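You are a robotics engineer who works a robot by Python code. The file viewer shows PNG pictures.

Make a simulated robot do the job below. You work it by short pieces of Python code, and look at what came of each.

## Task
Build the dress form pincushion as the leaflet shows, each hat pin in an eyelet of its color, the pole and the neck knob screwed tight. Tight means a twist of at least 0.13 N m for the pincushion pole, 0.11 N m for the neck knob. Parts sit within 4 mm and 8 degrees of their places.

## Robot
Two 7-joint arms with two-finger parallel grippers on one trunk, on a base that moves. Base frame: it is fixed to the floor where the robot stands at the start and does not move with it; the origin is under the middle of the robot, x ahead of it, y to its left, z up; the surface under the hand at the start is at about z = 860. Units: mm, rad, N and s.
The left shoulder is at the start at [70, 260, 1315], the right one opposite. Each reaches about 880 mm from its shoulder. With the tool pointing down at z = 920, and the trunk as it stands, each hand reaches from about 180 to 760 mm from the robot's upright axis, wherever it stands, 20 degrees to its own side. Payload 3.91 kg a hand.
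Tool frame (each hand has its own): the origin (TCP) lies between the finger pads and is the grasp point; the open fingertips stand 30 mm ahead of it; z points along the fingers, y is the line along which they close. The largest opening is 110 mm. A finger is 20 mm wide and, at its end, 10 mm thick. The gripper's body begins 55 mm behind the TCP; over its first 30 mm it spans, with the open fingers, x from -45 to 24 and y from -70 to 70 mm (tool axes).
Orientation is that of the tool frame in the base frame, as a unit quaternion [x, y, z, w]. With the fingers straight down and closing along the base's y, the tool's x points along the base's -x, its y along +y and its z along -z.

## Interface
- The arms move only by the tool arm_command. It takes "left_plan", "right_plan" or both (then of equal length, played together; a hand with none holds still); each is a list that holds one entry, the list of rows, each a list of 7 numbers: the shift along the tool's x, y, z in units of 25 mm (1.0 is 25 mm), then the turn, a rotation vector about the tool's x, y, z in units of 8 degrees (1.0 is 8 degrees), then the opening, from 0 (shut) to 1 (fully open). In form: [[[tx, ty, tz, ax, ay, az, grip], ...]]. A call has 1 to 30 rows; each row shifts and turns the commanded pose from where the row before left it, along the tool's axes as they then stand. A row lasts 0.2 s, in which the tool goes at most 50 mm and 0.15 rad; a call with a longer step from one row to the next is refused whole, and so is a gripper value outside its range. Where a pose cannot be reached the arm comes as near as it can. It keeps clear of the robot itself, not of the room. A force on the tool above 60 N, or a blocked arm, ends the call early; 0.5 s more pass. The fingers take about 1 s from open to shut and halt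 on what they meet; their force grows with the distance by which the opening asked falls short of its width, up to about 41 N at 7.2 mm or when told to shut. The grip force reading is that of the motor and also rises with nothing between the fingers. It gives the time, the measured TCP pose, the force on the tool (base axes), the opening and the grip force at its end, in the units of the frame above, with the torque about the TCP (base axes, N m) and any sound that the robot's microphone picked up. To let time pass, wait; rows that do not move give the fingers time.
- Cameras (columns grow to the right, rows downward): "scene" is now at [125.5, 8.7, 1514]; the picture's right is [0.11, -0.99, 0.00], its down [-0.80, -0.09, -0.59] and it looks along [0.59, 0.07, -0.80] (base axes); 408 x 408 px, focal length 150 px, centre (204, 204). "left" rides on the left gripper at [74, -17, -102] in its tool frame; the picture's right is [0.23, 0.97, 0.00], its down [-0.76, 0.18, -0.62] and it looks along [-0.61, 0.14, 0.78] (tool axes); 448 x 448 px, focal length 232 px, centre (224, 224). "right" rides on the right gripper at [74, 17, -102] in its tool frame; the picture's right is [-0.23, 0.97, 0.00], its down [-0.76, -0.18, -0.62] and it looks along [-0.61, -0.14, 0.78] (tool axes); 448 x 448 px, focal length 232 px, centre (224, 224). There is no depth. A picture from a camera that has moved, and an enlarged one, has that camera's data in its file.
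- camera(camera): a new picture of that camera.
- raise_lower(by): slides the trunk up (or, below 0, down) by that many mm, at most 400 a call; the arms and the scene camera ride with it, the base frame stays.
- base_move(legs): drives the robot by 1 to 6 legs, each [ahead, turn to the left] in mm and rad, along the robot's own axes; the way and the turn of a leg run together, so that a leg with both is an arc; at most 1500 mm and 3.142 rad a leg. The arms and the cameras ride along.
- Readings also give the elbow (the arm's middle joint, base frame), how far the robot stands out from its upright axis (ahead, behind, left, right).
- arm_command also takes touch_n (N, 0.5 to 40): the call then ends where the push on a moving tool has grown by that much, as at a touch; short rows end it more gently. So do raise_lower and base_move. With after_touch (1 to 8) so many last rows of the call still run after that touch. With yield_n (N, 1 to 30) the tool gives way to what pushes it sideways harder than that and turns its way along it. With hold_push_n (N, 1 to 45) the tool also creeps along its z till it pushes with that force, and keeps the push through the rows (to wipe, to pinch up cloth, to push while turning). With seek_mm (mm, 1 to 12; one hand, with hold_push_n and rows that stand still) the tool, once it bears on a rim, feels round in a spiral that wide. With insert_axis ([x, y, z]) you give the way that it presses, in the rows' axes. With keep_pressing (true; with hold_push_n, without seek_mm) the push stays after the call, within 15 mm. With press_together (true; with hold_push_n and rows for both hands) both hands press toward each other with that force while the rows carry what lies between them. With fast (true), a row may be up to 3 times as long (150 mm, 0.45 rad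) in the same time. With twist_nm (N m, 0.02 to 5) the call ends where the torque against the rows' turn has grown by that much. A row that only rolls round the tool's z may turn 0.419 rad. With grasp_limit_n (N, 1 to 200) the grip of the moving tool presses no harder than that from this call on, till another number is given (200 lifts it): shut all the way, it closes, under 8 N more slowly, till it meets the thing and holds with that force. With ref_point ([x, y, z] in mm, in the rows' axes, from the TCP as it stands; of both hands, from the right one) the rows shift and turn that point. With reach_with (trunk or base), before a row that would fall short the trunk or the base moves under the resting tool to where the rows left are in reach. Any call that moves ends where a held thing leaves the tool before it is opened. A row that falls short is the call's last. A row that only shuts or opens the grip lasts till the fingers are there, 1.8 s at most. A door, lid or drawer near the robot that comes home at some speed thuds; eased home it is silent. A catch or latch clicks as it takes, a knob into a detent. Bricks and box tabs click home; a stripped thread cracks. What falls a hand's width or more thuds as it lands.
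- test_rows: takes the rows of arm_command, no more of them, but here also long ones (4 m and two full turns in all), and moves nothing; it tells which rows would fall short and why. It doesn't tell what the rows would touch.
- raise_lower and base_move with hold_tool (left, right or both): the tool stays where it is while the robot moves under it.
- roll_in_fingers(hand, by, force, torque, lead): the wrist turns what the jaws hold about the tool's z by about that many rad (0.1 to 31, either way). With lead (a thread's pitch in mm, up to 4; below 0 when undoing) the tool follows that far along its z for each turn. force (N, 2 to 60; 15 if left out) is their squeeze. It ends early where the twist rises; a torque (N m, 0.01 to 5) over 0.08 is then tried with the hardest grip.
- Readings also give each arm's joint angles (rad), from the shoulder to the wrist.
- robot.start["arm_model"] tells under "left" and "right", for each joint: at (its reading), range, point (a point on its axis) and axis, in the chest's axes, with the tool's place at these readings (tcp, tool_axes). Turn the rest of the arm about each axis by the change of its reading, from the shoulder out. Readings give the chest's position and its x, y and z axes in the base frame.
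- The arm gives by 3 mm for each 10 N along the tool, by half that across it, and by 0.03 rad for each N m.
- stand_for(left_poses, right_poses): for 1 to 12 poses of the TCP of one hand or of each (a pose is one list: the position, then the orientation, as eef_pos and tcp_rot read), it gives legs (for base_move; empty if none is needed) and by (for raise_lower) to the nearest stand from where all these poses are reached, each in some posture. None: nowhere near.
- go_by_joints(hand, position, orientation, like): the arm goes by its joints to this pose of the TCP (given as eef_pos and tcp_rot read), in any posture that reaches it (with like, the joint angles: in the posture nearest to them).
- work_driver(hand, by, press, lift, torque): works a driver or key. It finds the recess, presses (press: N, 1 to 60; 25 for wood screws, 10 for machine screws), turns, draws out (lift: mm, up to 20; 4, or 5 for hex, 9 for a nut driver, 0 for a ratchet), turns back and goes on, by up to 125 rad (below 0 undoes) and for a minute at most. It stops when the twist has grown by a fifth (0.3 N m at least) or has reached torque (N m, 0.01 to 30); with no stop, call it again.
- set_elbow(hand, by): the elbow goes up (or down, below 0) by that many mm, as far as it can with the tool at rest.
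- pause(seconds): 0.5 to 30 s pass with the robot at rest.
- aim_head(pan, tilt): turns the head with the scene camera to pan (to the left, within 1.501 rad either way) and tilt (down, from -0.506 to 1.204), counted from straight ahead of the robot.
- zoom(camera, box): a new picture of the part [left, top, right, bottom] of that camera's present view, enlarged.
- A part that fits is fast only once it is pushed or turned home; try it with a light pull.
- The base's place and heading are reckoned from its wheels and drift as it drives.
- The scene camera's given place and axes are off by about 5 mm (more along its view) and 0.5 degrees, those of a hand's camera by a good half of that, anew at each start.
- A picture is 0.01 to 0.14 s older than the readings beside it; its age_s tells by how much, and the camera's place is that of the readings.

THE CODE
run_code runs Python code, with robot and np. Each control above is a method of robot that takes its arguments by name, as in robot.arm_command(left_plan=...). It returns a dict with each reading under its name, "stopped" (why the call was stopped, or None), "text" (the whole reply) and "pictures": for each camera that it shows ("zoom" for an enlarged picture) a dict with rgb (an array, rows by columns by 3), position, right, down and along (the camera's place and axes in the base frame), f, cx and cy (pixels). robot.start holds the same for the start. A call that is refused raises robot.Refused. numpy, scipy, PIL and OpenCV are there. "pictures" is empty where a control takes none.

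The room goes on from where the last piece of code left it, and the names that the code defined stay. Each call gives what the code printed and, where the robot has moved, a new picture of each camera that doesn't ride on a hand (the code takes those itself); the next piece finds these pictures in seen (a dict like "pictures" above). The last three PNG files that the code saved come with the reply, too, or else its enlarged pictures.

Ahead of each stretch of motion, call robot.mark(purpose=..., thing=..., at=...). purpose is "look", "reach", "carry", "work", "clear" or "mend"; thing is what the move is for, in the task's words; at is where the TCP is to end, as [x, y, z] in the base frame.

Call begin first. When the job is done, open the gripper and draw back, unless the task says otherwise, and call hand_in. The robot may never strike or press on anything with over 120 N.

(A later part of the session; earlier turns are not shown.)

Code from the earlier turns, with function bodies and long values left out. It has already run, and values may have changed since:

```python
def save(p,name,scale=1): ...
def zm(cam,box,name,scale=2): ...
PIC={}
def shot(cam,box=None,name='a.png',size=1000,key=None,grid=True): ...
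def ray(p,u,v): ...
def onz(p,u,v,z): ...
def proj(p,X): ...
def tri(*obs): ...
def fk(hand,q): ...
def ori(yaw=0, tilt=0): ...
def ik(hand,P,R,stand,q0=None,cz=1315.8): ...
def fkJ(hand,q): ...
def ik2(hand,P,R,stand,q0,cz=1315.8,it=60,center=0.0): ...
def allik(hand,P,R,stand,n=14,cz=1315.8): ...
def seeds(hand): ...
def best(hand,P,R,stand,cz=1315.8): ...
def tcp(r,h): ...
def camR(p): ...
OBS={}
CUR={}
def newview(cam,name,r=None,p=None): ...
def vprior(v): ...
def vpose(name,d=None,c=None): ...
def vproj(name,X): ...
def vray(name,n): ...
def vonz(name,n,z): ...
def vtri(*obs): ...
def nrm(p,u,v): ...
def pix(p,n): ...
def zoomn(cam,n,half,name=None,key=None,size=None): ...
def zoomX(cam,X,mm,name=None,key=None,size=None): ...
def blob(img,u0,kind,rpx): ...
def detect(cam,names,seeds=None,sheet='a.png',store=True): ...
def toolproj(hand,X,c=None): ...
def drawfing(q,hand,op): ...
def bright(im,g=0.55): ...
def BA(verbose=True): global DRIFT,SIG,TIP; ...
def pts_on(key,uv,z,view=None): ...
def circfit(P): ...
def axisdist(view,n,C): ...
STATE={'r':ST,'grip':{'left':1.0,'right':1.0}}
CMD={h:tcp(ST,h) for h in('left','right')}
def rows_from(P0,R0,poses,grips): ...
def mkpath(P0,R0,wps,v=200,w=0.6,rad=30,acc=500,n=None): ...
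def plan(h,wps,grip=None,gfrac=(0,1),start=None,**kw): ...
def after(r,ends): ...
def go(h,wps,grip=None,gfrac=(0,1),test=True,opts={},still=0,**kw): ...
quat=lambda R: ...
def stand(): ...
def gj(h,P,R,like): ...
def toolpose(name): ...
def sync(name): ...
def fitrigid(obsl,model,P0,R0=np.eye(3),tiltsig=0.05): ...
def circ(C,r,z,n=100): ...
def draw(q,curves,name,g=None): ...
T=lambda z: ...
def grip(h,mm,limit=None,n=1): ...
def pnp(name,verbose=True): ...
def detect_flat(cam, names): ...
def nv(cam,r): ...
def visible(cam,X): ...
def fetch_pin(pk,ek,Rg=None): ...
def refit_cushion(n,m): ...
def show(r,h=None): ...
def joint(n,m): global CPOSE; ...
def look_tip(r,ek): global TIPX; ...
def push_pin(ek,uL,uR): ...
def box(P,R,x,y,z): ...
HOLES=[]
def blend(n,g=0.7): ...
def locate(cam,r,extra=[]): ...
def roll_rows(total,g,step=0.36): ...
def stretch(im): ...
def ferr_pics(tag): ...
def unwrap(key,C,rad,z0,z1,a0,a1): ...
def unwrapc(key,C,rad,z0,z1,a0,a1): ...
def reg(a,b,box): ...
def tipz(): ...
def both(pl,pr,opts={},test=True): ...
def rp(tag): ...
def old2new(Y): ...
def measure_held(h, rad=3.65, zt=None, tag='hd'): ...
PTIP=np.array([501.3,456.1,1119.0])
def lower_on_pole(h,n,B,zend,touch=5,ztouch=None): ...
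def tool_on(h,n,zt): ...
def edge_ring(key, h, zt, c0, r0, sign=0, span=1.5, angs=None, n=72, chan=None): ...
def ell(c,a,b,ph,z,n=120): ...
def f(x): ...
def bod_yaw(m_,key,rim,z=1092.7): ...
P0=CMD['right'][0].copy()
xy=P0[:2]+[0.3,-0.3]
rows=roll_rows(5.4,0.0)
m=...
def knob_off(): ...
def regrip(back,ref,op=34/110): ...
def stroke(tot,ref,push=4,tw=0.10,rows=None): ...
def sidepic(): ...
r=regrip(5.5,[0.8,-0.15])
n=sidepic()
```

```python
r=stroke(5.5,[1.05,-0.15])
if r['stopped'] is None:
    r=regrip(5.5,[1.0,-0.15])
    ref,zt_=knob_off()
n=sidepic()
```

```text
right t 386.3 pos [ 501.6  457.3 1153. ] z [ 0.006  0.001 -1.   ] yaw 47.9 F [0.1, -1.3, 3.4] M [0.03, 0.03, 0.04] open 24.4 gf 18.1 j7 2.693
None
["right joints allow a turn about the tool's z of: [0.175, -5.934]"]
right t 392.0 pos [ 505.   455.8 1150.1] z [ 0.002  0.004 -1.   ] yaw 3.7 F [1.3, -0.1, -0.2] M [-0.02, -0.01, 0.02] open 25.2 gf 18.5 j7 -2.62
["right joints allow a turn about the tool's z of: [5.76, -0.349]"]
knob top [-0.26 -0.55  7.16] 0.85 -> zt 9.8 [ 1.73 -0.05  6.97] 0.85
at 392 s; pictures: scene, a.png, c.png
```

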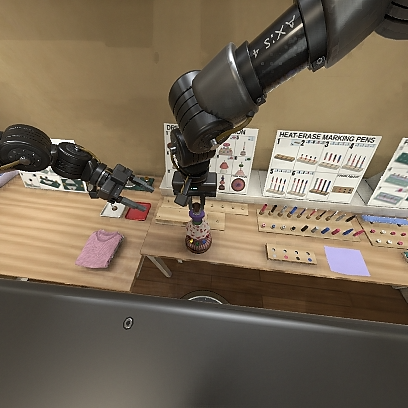

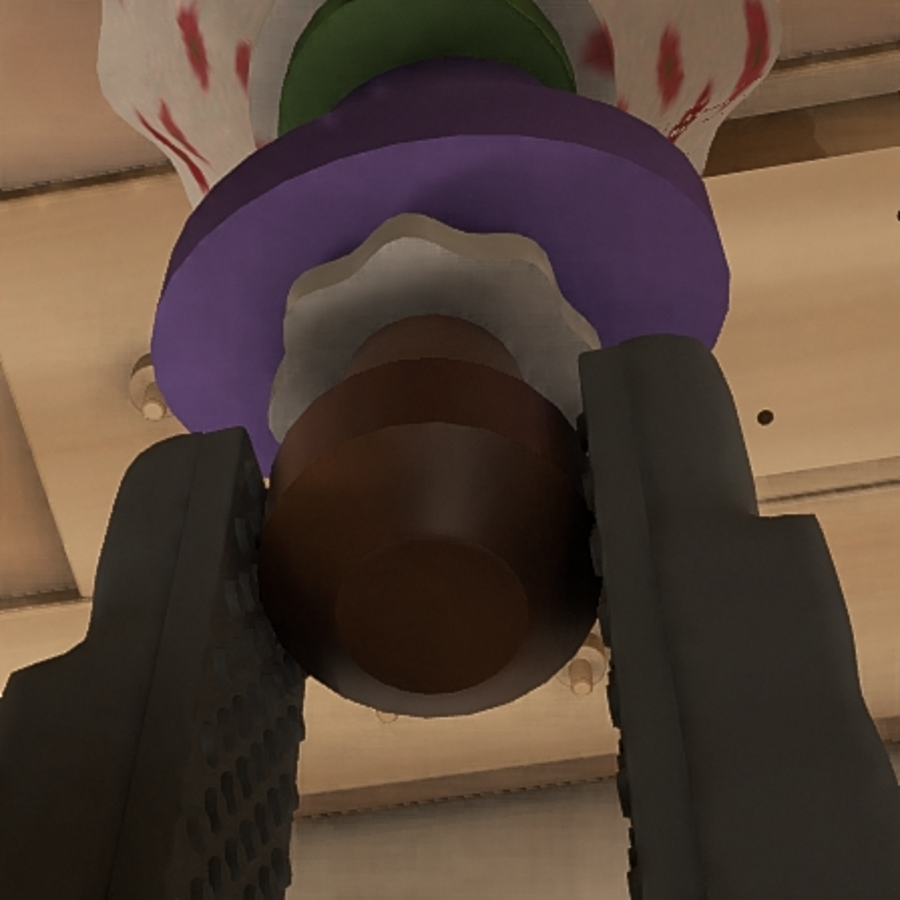

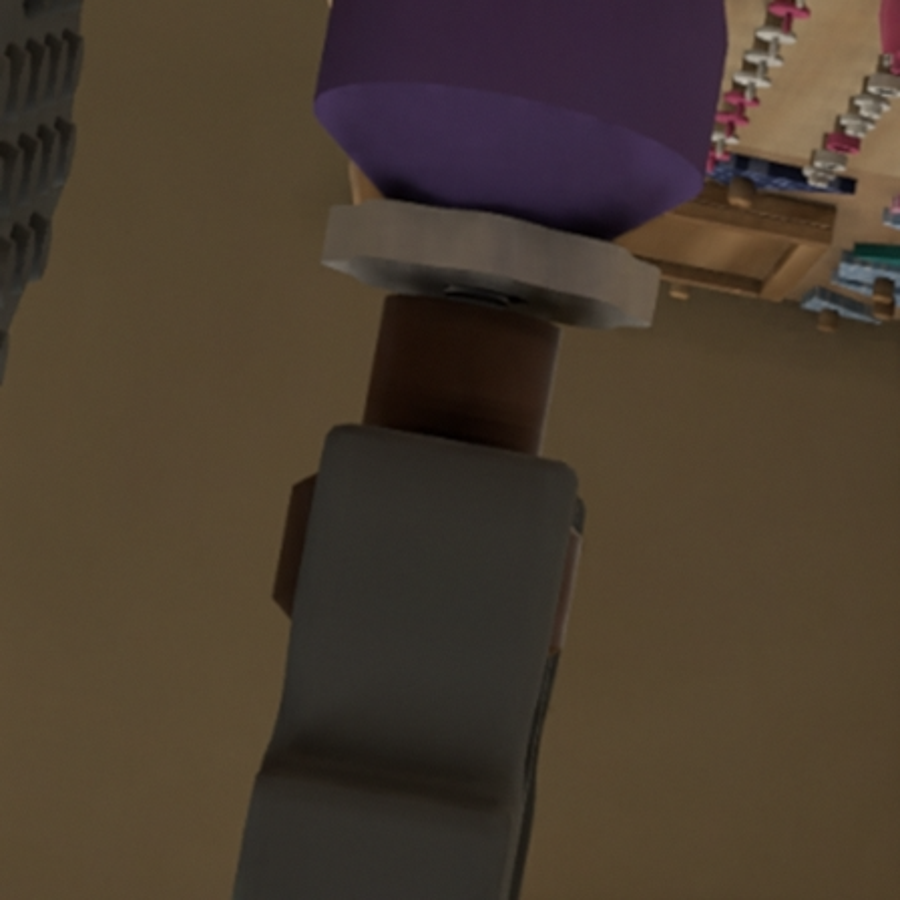

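```python
def regrip(back,ref,op=34/110,up=1.5,limit=None):
    rr=[list(x) for x in roll_rows(-back,op)]
    rr[0][0]=ref[0]/25; rr[0][2]=-up/25
    rows=[[0,0,0,0,0,0,op]]+rr+[[0,0,0,0,0,0,0.0]]
    kw={} if limit is None else dict(grasp_limit_n=limit)
    r=robot.arm_command(right_plan=[rows],**kw)
    after(r,{'right':(None,0.0)}); show(r,'right'); print([l for l in r['text'].split('\n') if 'allow' in l]); return r
r=stroke(5.5,[1.7,-0.05])
if r['stopped'] is None:
    ref,zt_=knob_off()
    r=regrip(5.6,[1.3,0],up=2.0,limit=17)
    ref,zt_=knob_off()
n=sidepic()
```

```text
right t 396.1 pos [ 502.1  458.  1150.7] z [ 0.009 -0.    -1.   ] yaw 47.9 F [2.8, -0.6, 2.6] M [-0.08, -0.14, 0.01] open 25.2 gf 18.5 j7 2.697
None
["right joints allow a turn about the tool's z of: [0.175, -5.934]"]
knob top [-0.34 -0.67  7.15] 0.89 -> zt 9.9 [ 1.55 -0.2   6.97] 0.89
right t 402.0 pos [ 501.3  457.1 1150.4] z [ 0.004  0.    -1.   ] yaw 9.1 F [0.6, -1.4, 1.2] M [-0.01, 0.01, -0.02] open 24.9 gf 15.6 j7 -2.691
["right joints allow a turn about the tool's z of: [5.76, -0.175]"]
knob top [-1.98 -0.54  7.02] 0.5 -> zt 12.5 [-2.28 -0.52  7.12] 0.94
at 402 s; pictures: scene, a.png, c.png
```

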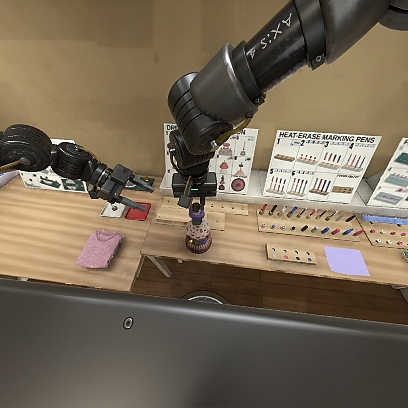

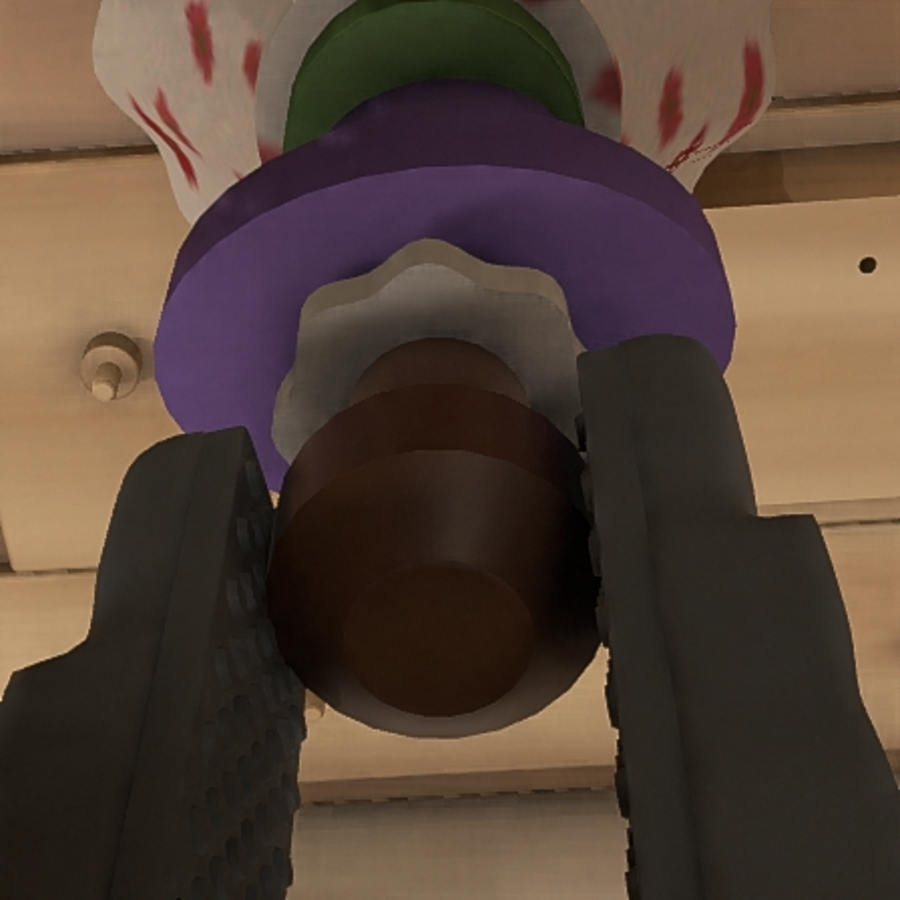

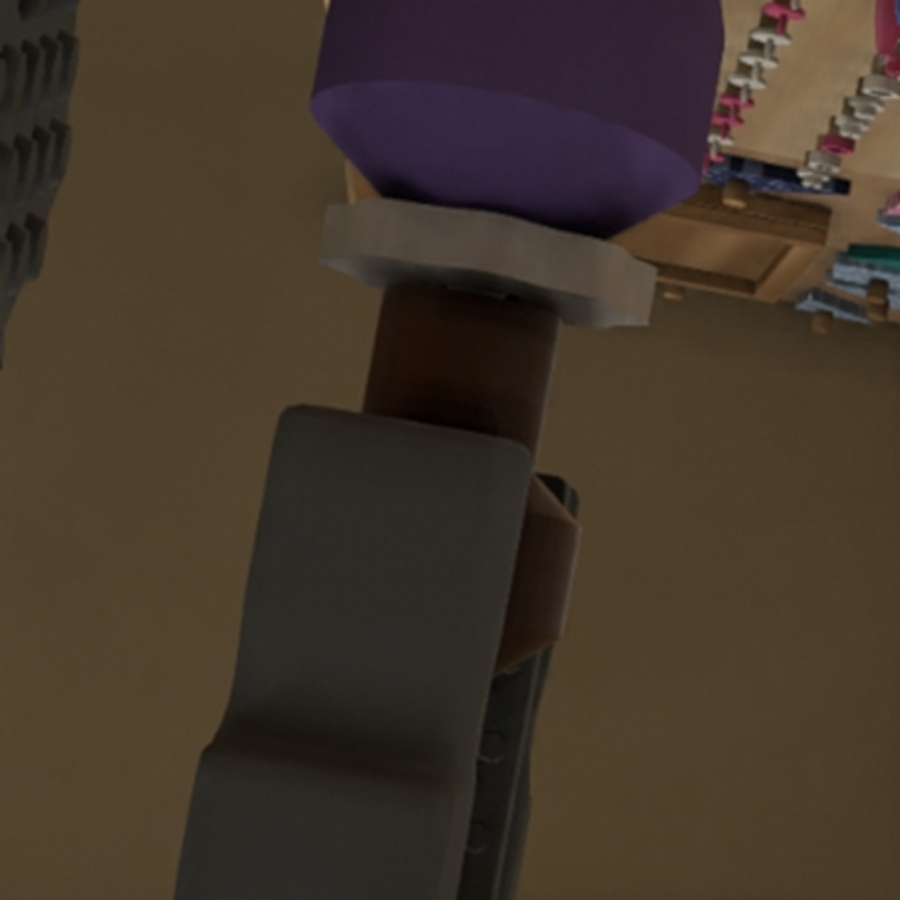

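```python
for zt_ in [9,10,11]:
    c=tool_on('right',nrm('kn0',438,640),zt_)
    print(zt_,edge_ring('kn0','right',zt_,c[:2],7,span=0.8))
print('knob bottom',axisdist(n,nrm('hl',471,302),PTIP))
q=zoomX('left',[501,456,900],85,None,key='t',size=900)
PIC['base_before']=q
draw(q,[circ([500.9,456.4],65,878),circ([500.9,456.4],38,930)],'b.png')
```

```text
9 (array([0.056, 0.06 , 6.91 ]), np.float64(0.8840579710144928))
10 (array([-0.618, -0.109,  6.971]), np.float64(0.8857142857142857))
11 (array([-1.289, -0.268,  7.032]), np.float64(0.8732394366197183))
knob bottom (0.7, 1106.6)
at 402 s; pictures: b.png
```

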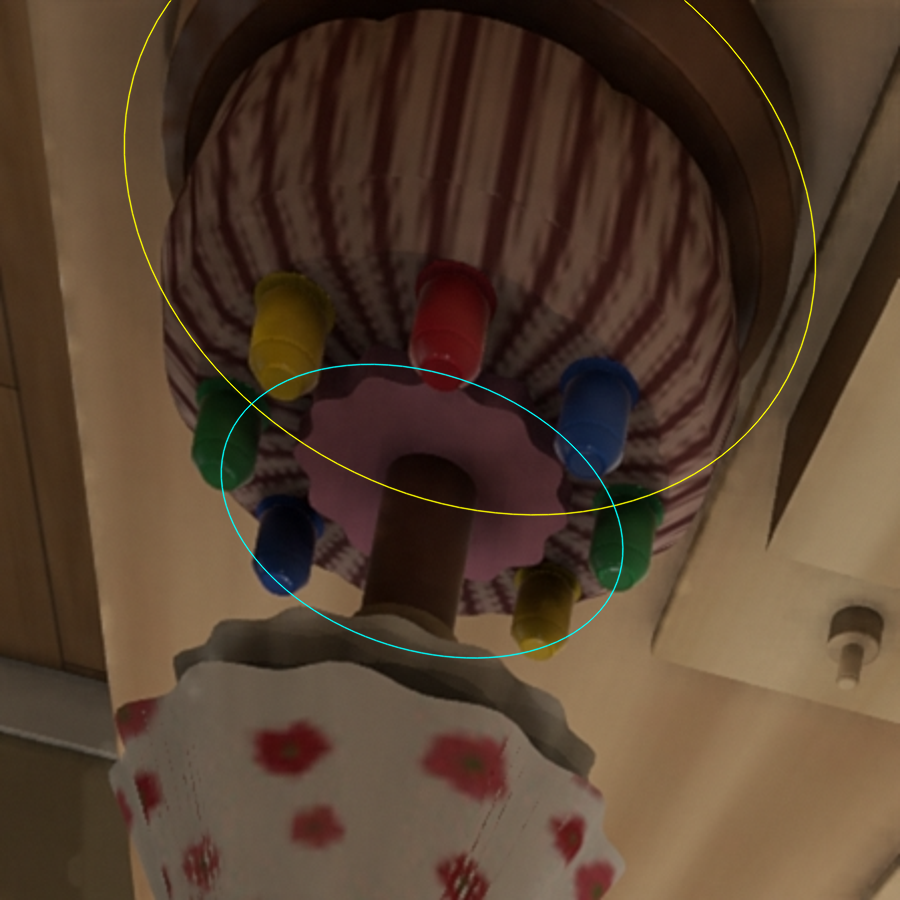

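```python
rows=roll_rows(5.6,0.0,step=0.24); print(len(rows))
r=stroke(5.6,[-0.7,-0.1],push=6,tw=0.09,rows=rows)
print(r['text'][:900])
n=sidepic()
ref,zt_=knob_off()
```

```text
26
right t 407.7 pos [ 500.1  455.7 1148.5] z [ 0.008 -0.003 -1.   ] yaw 48.7 F [0.6, -2.6, 4.9] M [-0.03, -0.02, 0.01] open 24.8 gf 14.8 j7 2.69
None
["right joints allow a turn about the tool's z of: [0.175, -5.934]"]
time: 407.7
left_eef_pos: [518.7, 639.8, 1134.8]
left_tcp_rot: [0.641, 0.642, -0.296, 0.299]
left_ft_force: [0.4, 0.1, 0.4]
left_moment: [0.0, 0.01, -0.01]
left_opening: 70.0
left_grasp_force: 0.0
left_joint angles: [1.78, 1.201, -1.857, 2.19, -0.677, 0.452, 1.155]
left_elbow: [330.3, 1000.0, 1343.1]
right_eef_pos: [500.1, 455.7, 1148.5]
right_tcp_rot: [-0.412, 0.911, -0.003, 0.003]
right_ft_force: [0.6, -2.6, 4.9]
right_moment: [-0.03, -0.02, 0.01]
right_opening: 24.8
right_grasp_force: 14.8
right_joint angles: [1.894, -0.129, -1.583, 1.806, -1.447, 0.291, 2.69]
right_elbow: [533.5, 226.0, 1430.8]
right joints allow a turn about the tool's z of: [0.175, -5.934]
trunk travel left (down, up): [-825.0, 115.0]
robot x, y, heading: [106.9, 395.5, 0.019]
stands out: [498.0, 284.0, 675.0, 324.0]
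chest position: [106.5, 394.8, 1315.1]
chest axes: [[0.9999, 0.0171, 0.0], [-0.0171, 0.9999, 0.0002
knob top [-0.7  -0.44  6.85] 0.39 -> zt 15.8 [-2.72 -0.87  7.  ] 0.41
at 408 s; pictures: scene, c.png, a.png
```

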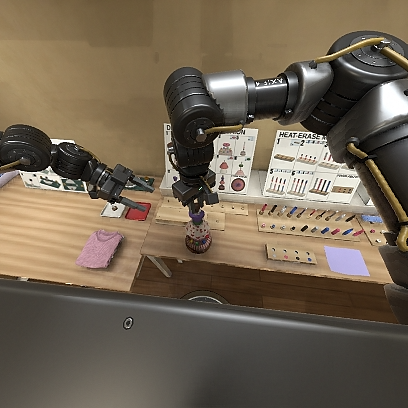

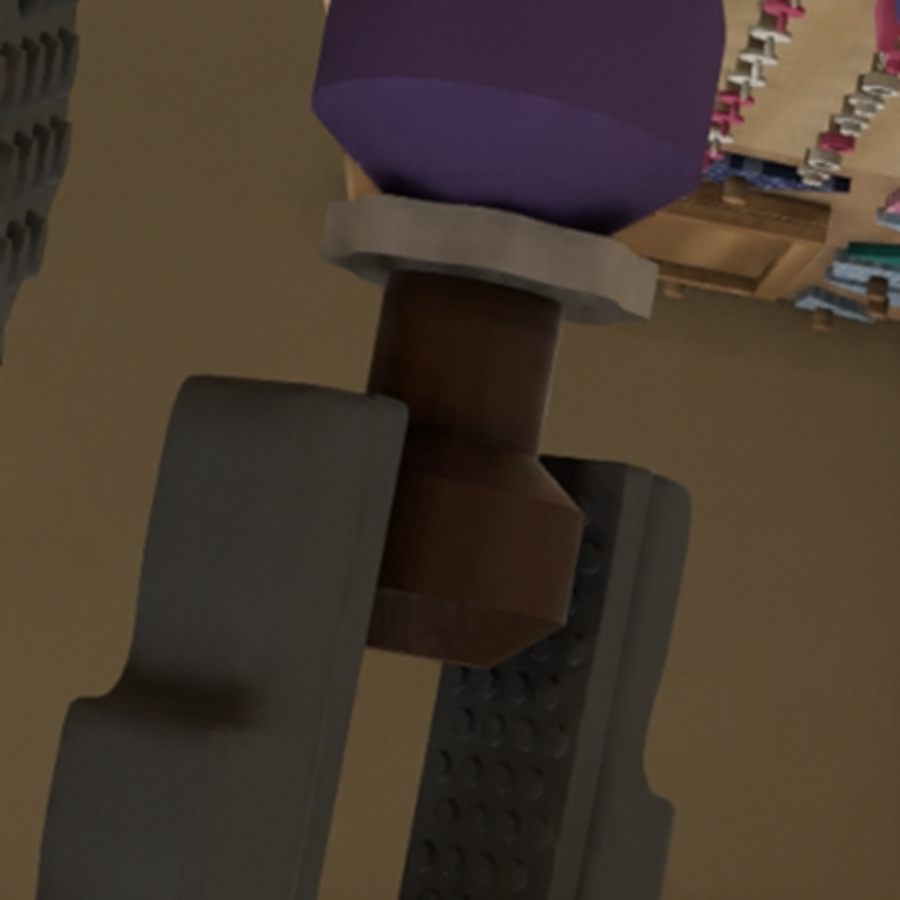

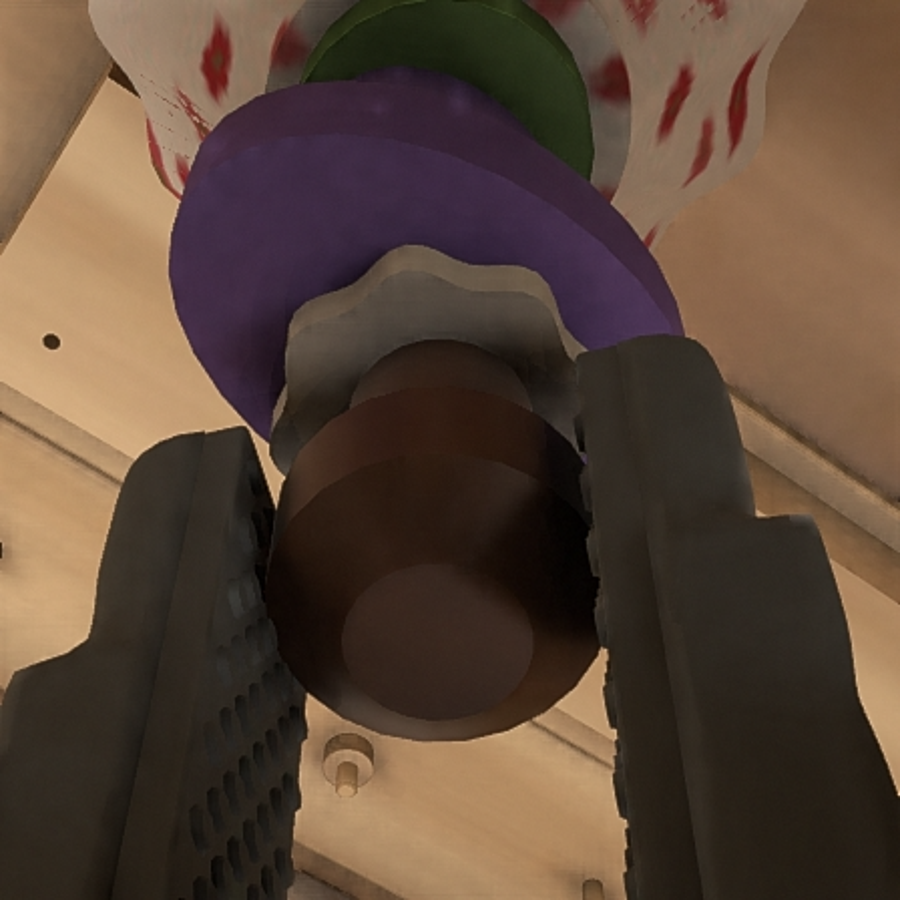

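```python
r=regrip(3.6,[0,0],up=3.0,limit=20)
nv('right',STATE['r']); shot('right',[170,130,280,240],'a.png',900,key='kn0')
n=sidepic()
zoomX('scene',[501,456,1110],45,'b.png',key='hs',size=900)
```

```text
right t 411.9 pos [ 500.1  456.1 1148.5] z [ 0.004  0.001 -1.   ] yaw -105.3 F [0.9, -1.9, 0.4] M [-0.05, 0.05, 0.0] open 24.6 gf 19.4 j7 -0.757
["right joints allow a turn about the tool's z of: [3.84, -1.92]"]
at 412 s; pictures: scene, a.png, c.png, b.png
```

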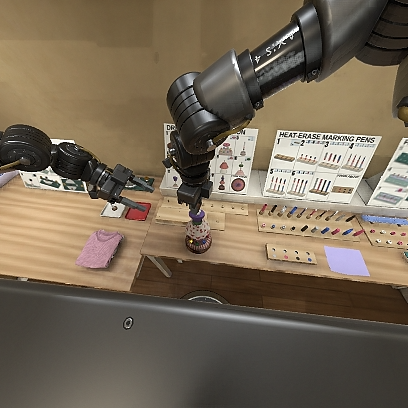

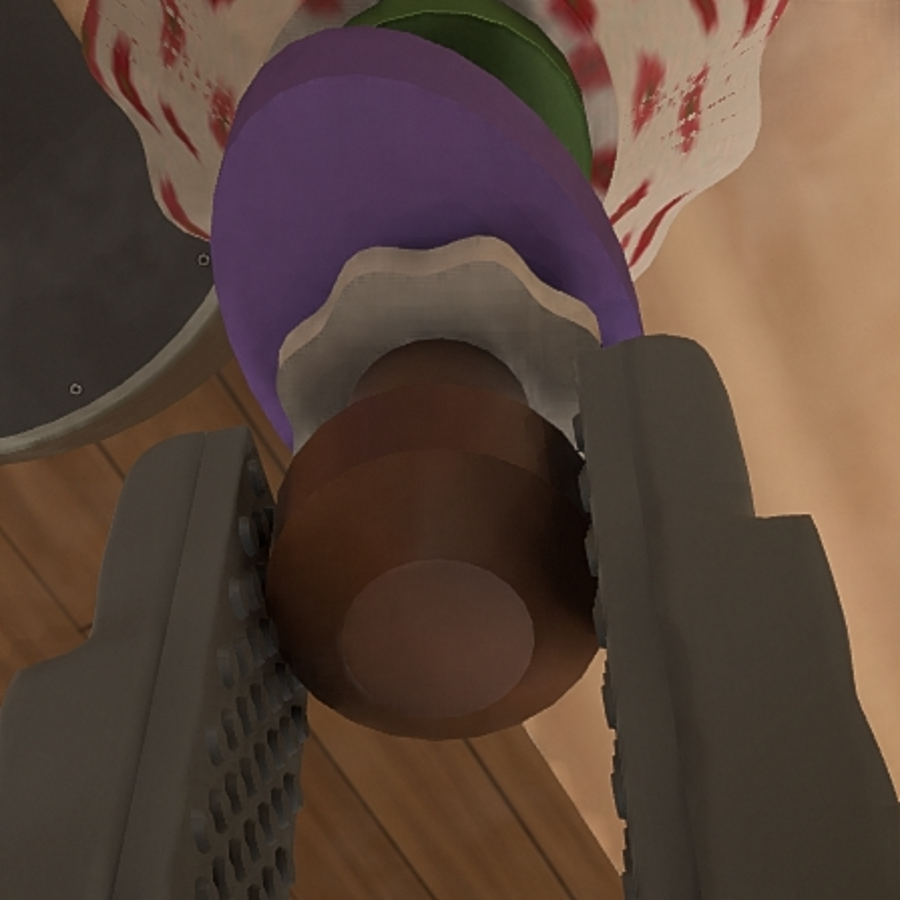

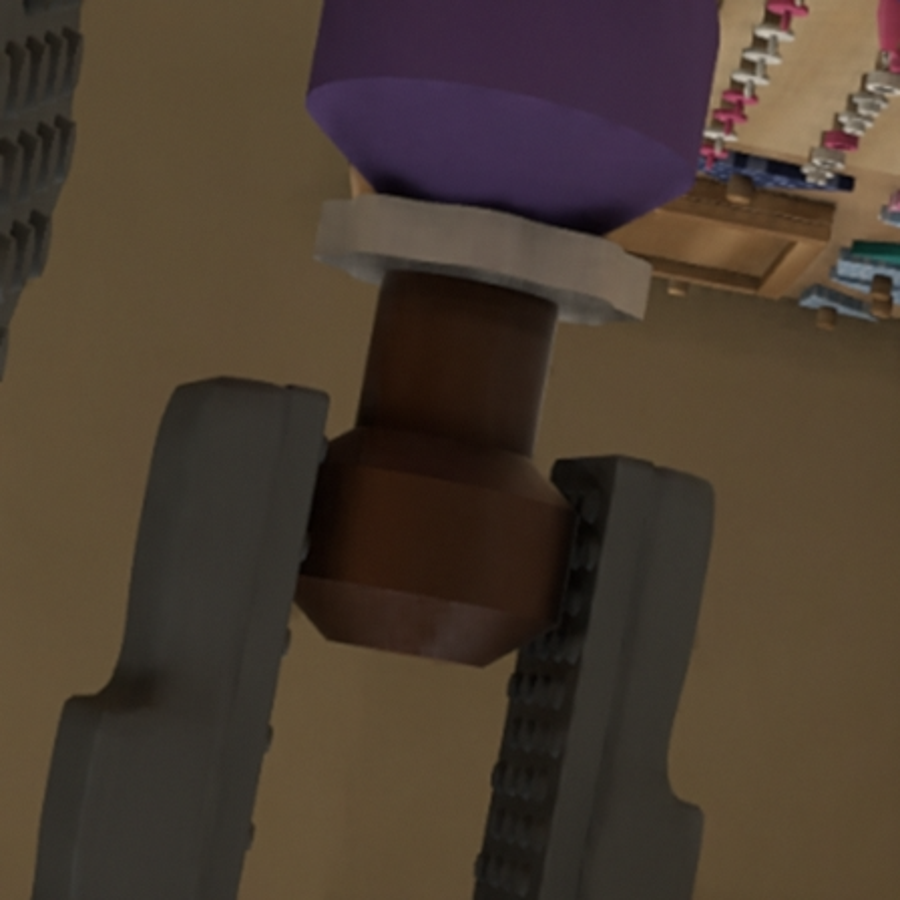

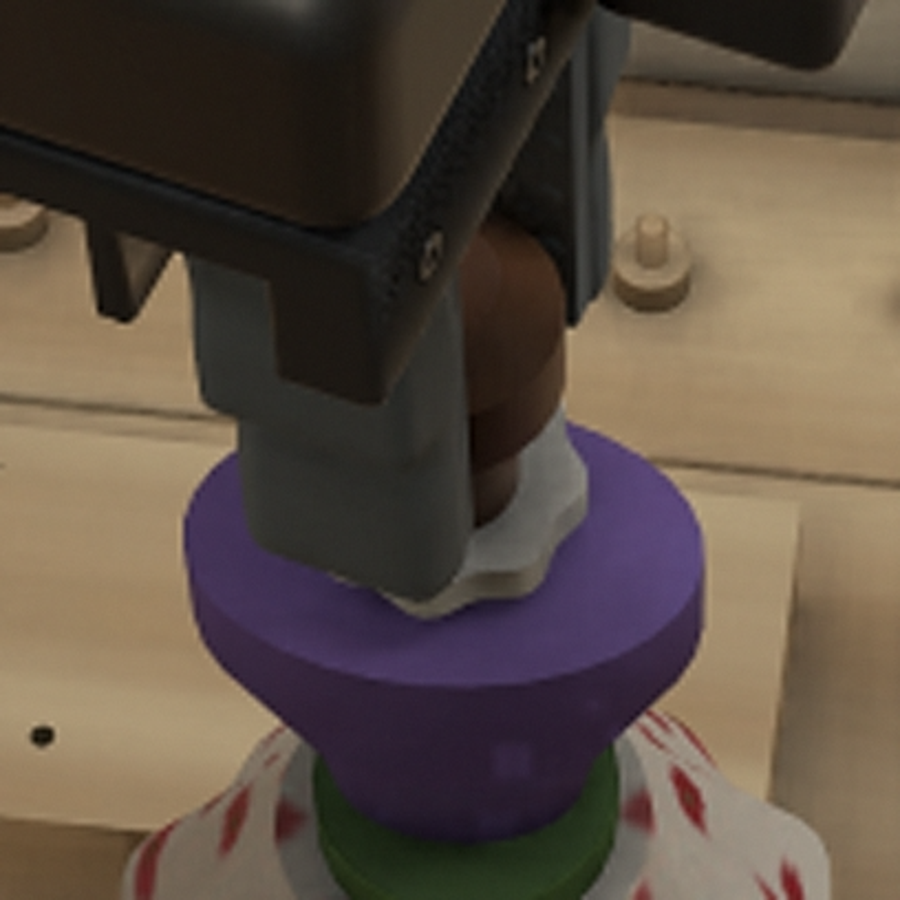

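```python
def slow(nrows,step): return [[0,0,0,0,0,float(step/np.radians(8)),0.0]]*nrows
PIC['hl_before']=PIC['hl']
r=stroke(0,[-0.3,-0.1],push=10,tw=0.15,rows=slow(16,0.05))
n=sidepic()
zoomX('scene',[501,456,1060],110,'b.png',key='hs',size=900)
nv('right',STATE['r']); shot('right',[170,130,280,240],'a.png',900,key='kn0')
```

```text
right t 415.5 pos [ 500.4  455.8 1148. ] z [ 0.01   0.001 -1.   ] yaw -150.7 F [2.7, -1.5, 8.4] M [-0.09, 0.01, 0.02] open 24.6 gf 19.2 j7 0.002
None
["right joints allow a turn about the tool's z of: [2.967, -2.967]"]
at 415 s; pictures: scene, c.png, b.png, a.png
```

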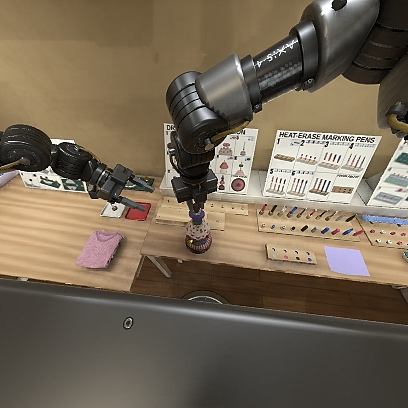

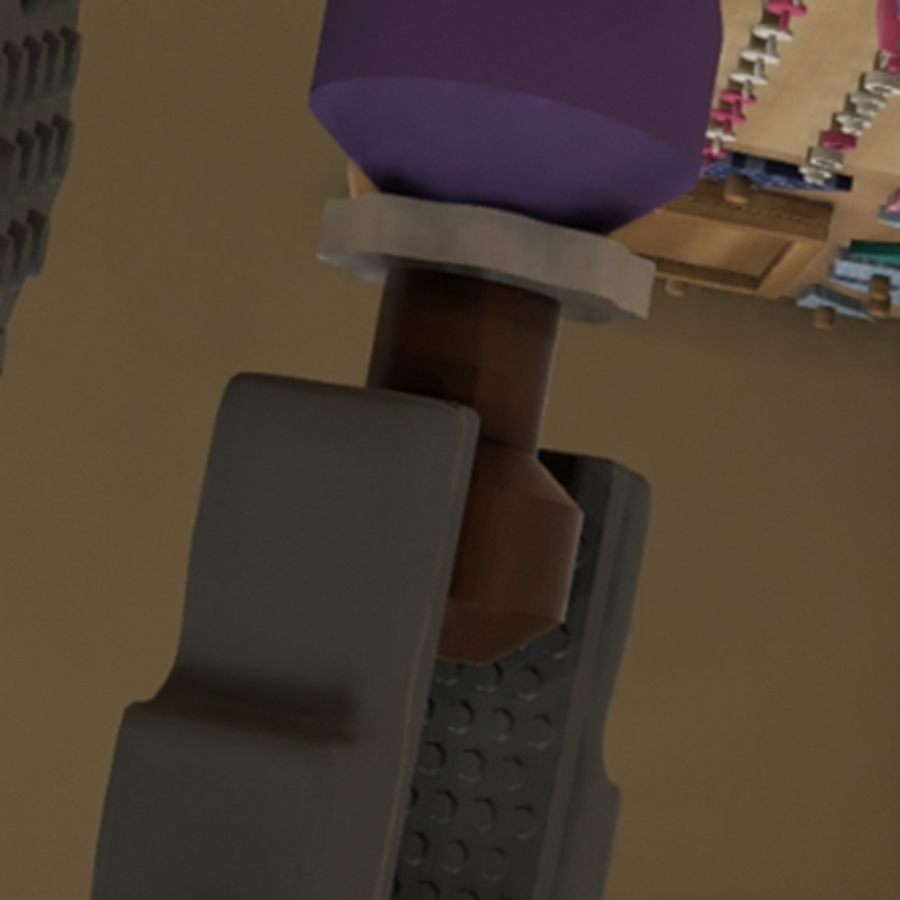

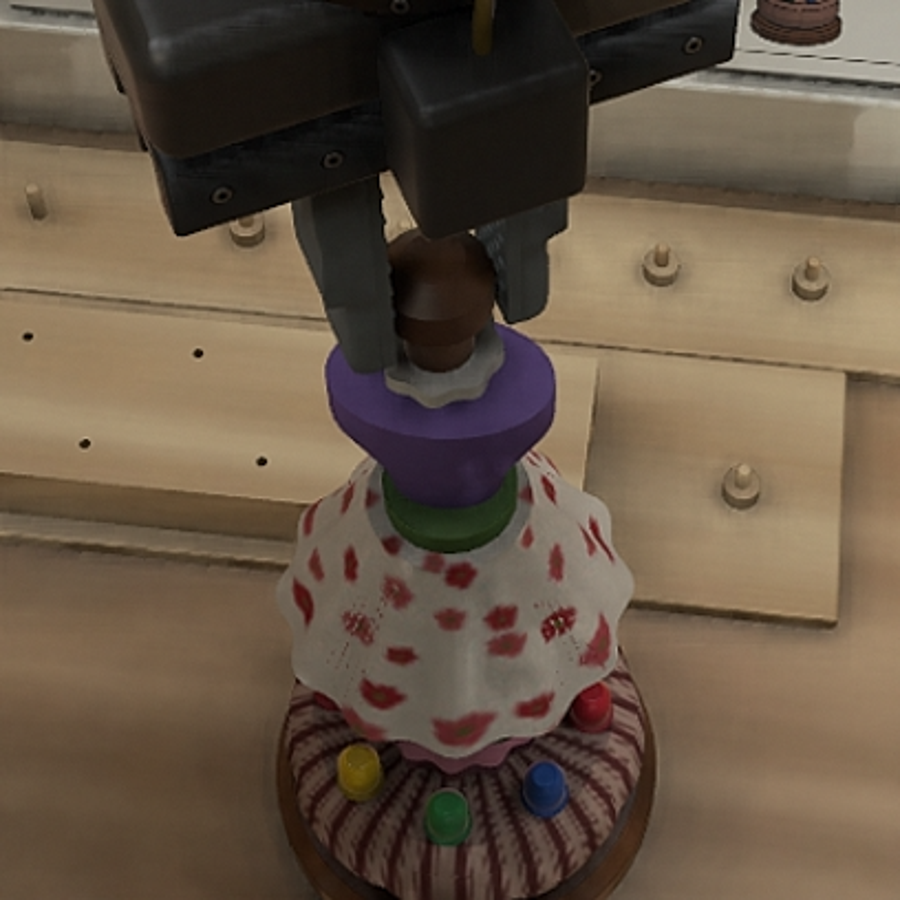

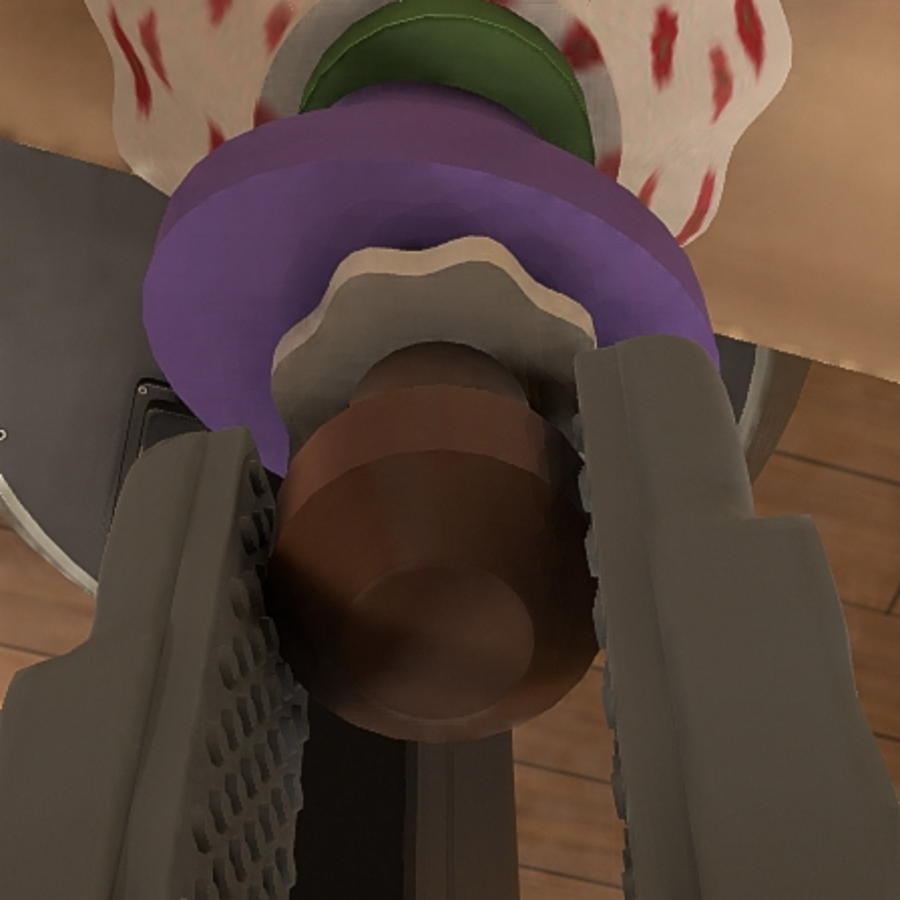

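```python
r=stroke(0,[-0.4,-0.1],push=10,tw=0.10,rows=slow(30,0.08))
n=sidepic()
zoomX('scene',[501,456,1060],110,'b.png',key='hs',size=900)
nv('right',STATE['r']); shot('right',[170,130,280,240],'a.png',900,key='kn0')
```

```text
right t 422.2 pos [ 500.2  455.1 1147.1] z [ 0.009  0.004 -1.   ] yaw 71.6 F [2.9, -0.8, 10.5] M [-0.04, -0.04, 0.07] open 24.6 gf 18.9 j7 2.318
None
["right joints allow a turn about the tool's z of: [0.698, -5.411]"]
at 422 s; pictures: scene, c.png, b.png, a.png
```

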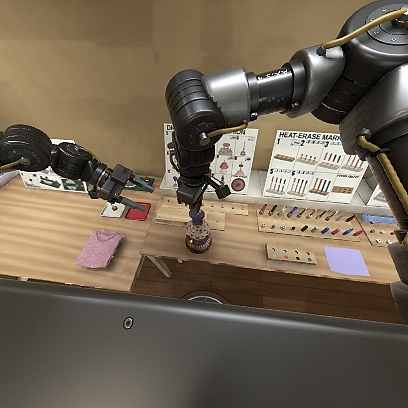

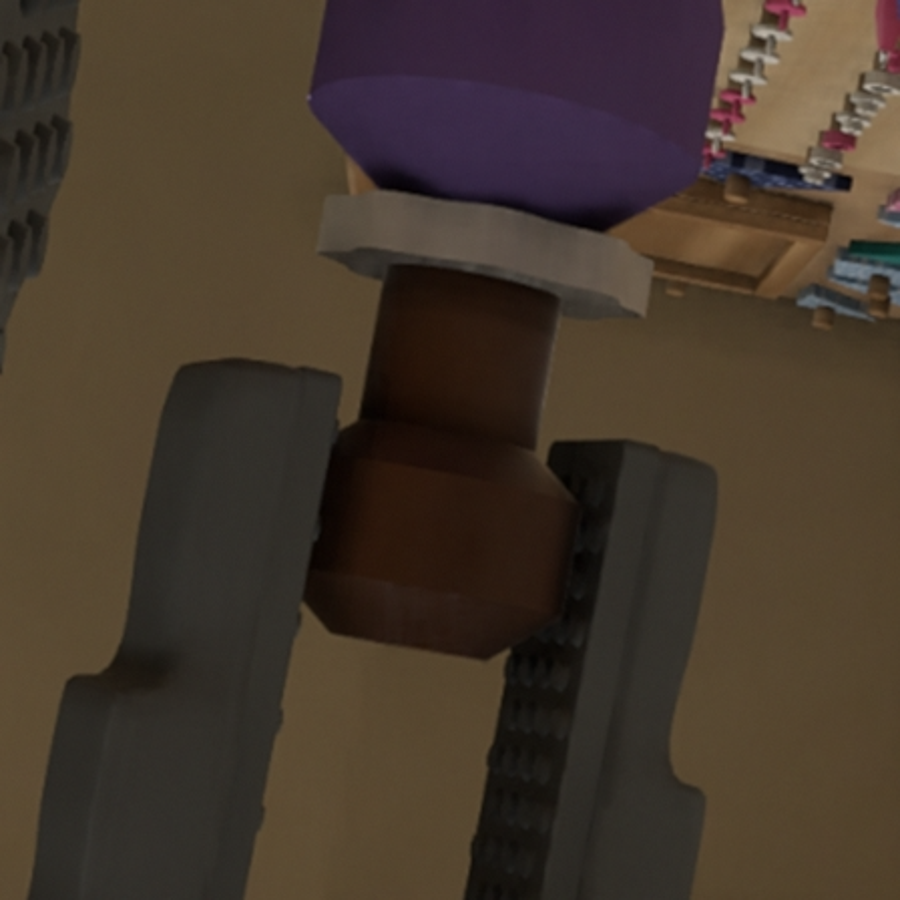

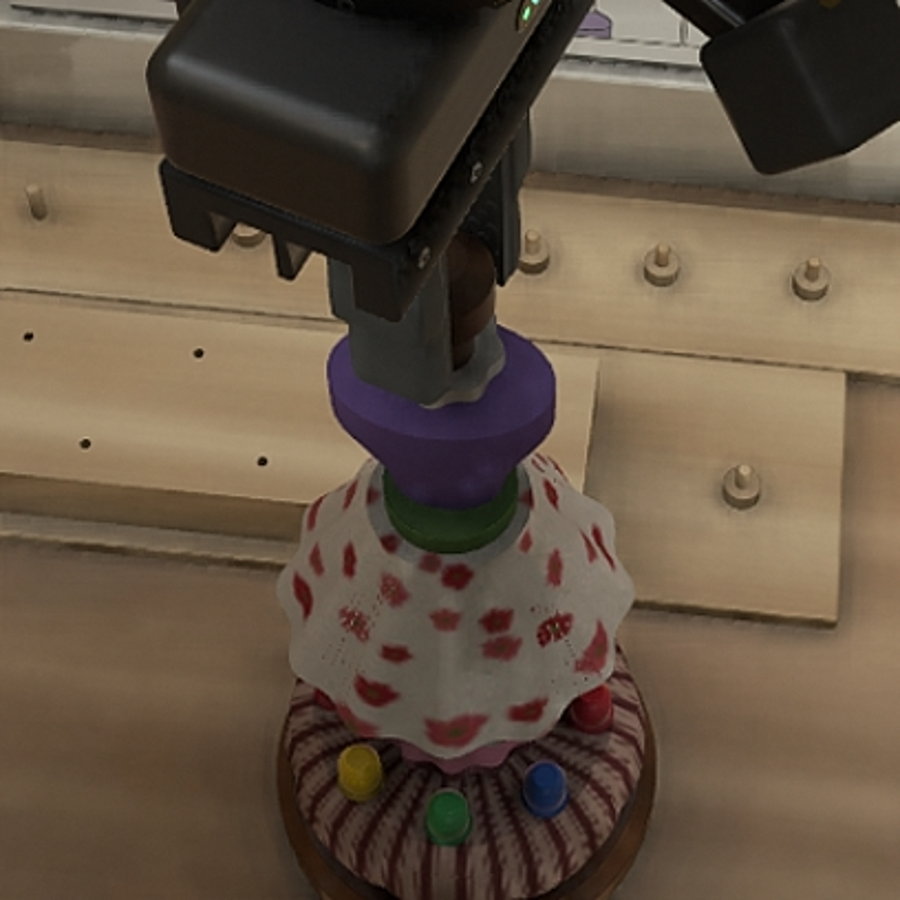

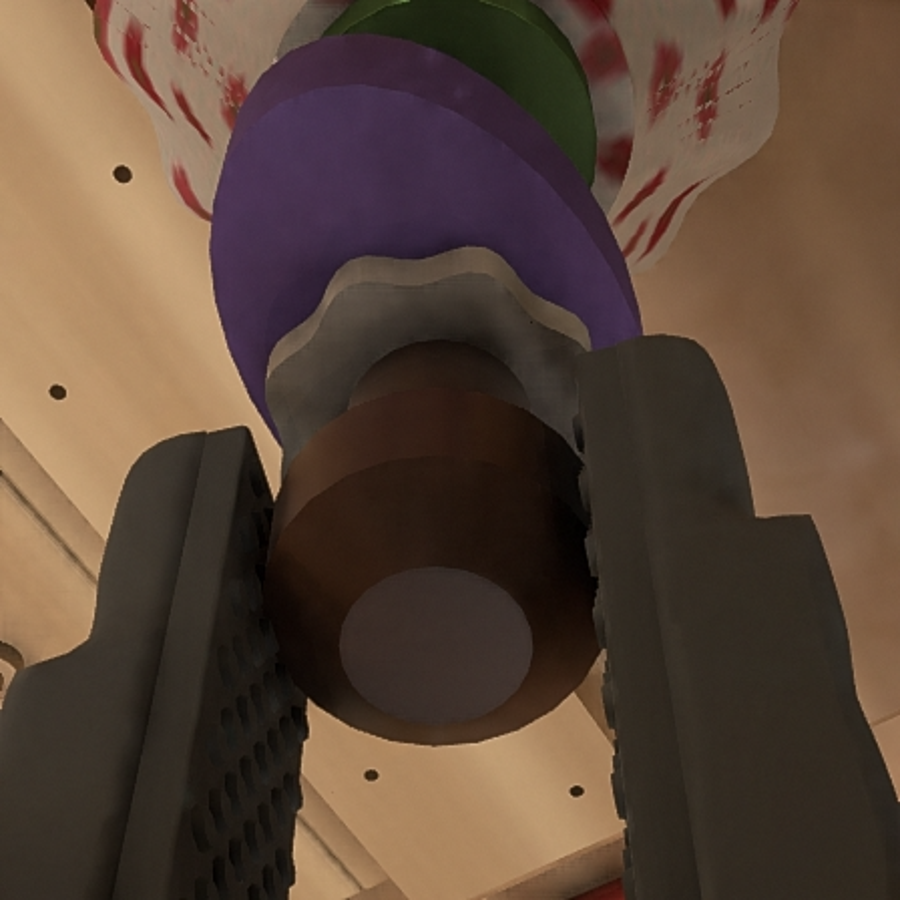

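```python
r=robot.pause(seconds=0.6)
print([l for l in r['text'].split('\n') if 'right_ft' in l or 'right_mom' in l or 'mean' in l])
for i in range(4):
    rr=robot.camera(camera='scene'); print({k:rr[k] for k in rr if k in('right_moment','right_ft_force','time')})
```

```text
['left_mean force: [0.26, 0.17, 0.05]', 'right_ft_force: [2.5, -0.2, 10.4]', 'right_mean force: [2.65, -0.9, 9.88]', 'right_moment: [-0.01, -0.05, 0.03]']
{}
{}
{}
{}
at 423 s; pictures: scene
```

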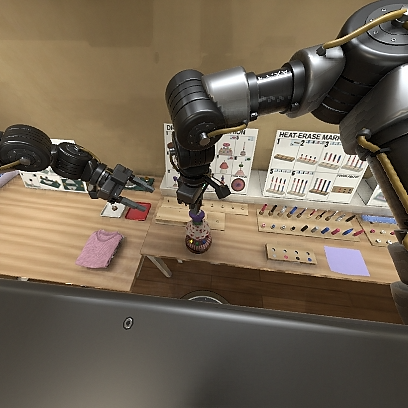

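```python
r=stroke(0,[-0.4,-0.1],push=10,tw=0.12,rows=slow(22,0.025))
print([l for l in r['text'].split('\n') if not l.startswith(('left','right','trunk','robot','stands','chest','head'))])
n=sidepic()
zoomX('scene',[501,456,1060],110,'b.png',key='hs',size=900)
nv('right',STATE['r']); shot('right',[170,130,280,240],'a.png',900,key='kn0')
```

```text
right t 427.5 pos [ 500.2  454.9 1146.7] z [ 0.009  0.009 -1.   ] yaw 51.8 F [0.6, -1.3, -0.7] M [-0.05, 0.03, -0.04] open 24.6 gf 18.7 j7 2.66
>> stopped in row 15 (right hand): the torque grew by the amount asked; the commanded pose is now the measured one
stopped in row 15 (right hand): the torque grew by the amount asked; the commanded pose is now the measured one
["right joints allow a turn about the tool's z of: [0.349, -5.76]"]
['time: 427.5', 'stopped in row 15 (right hand): the torque grew by the amount asked; the commanded pose is now the measured one']
at 428 s; pictures: scene, c.png, b.png, a.png
```

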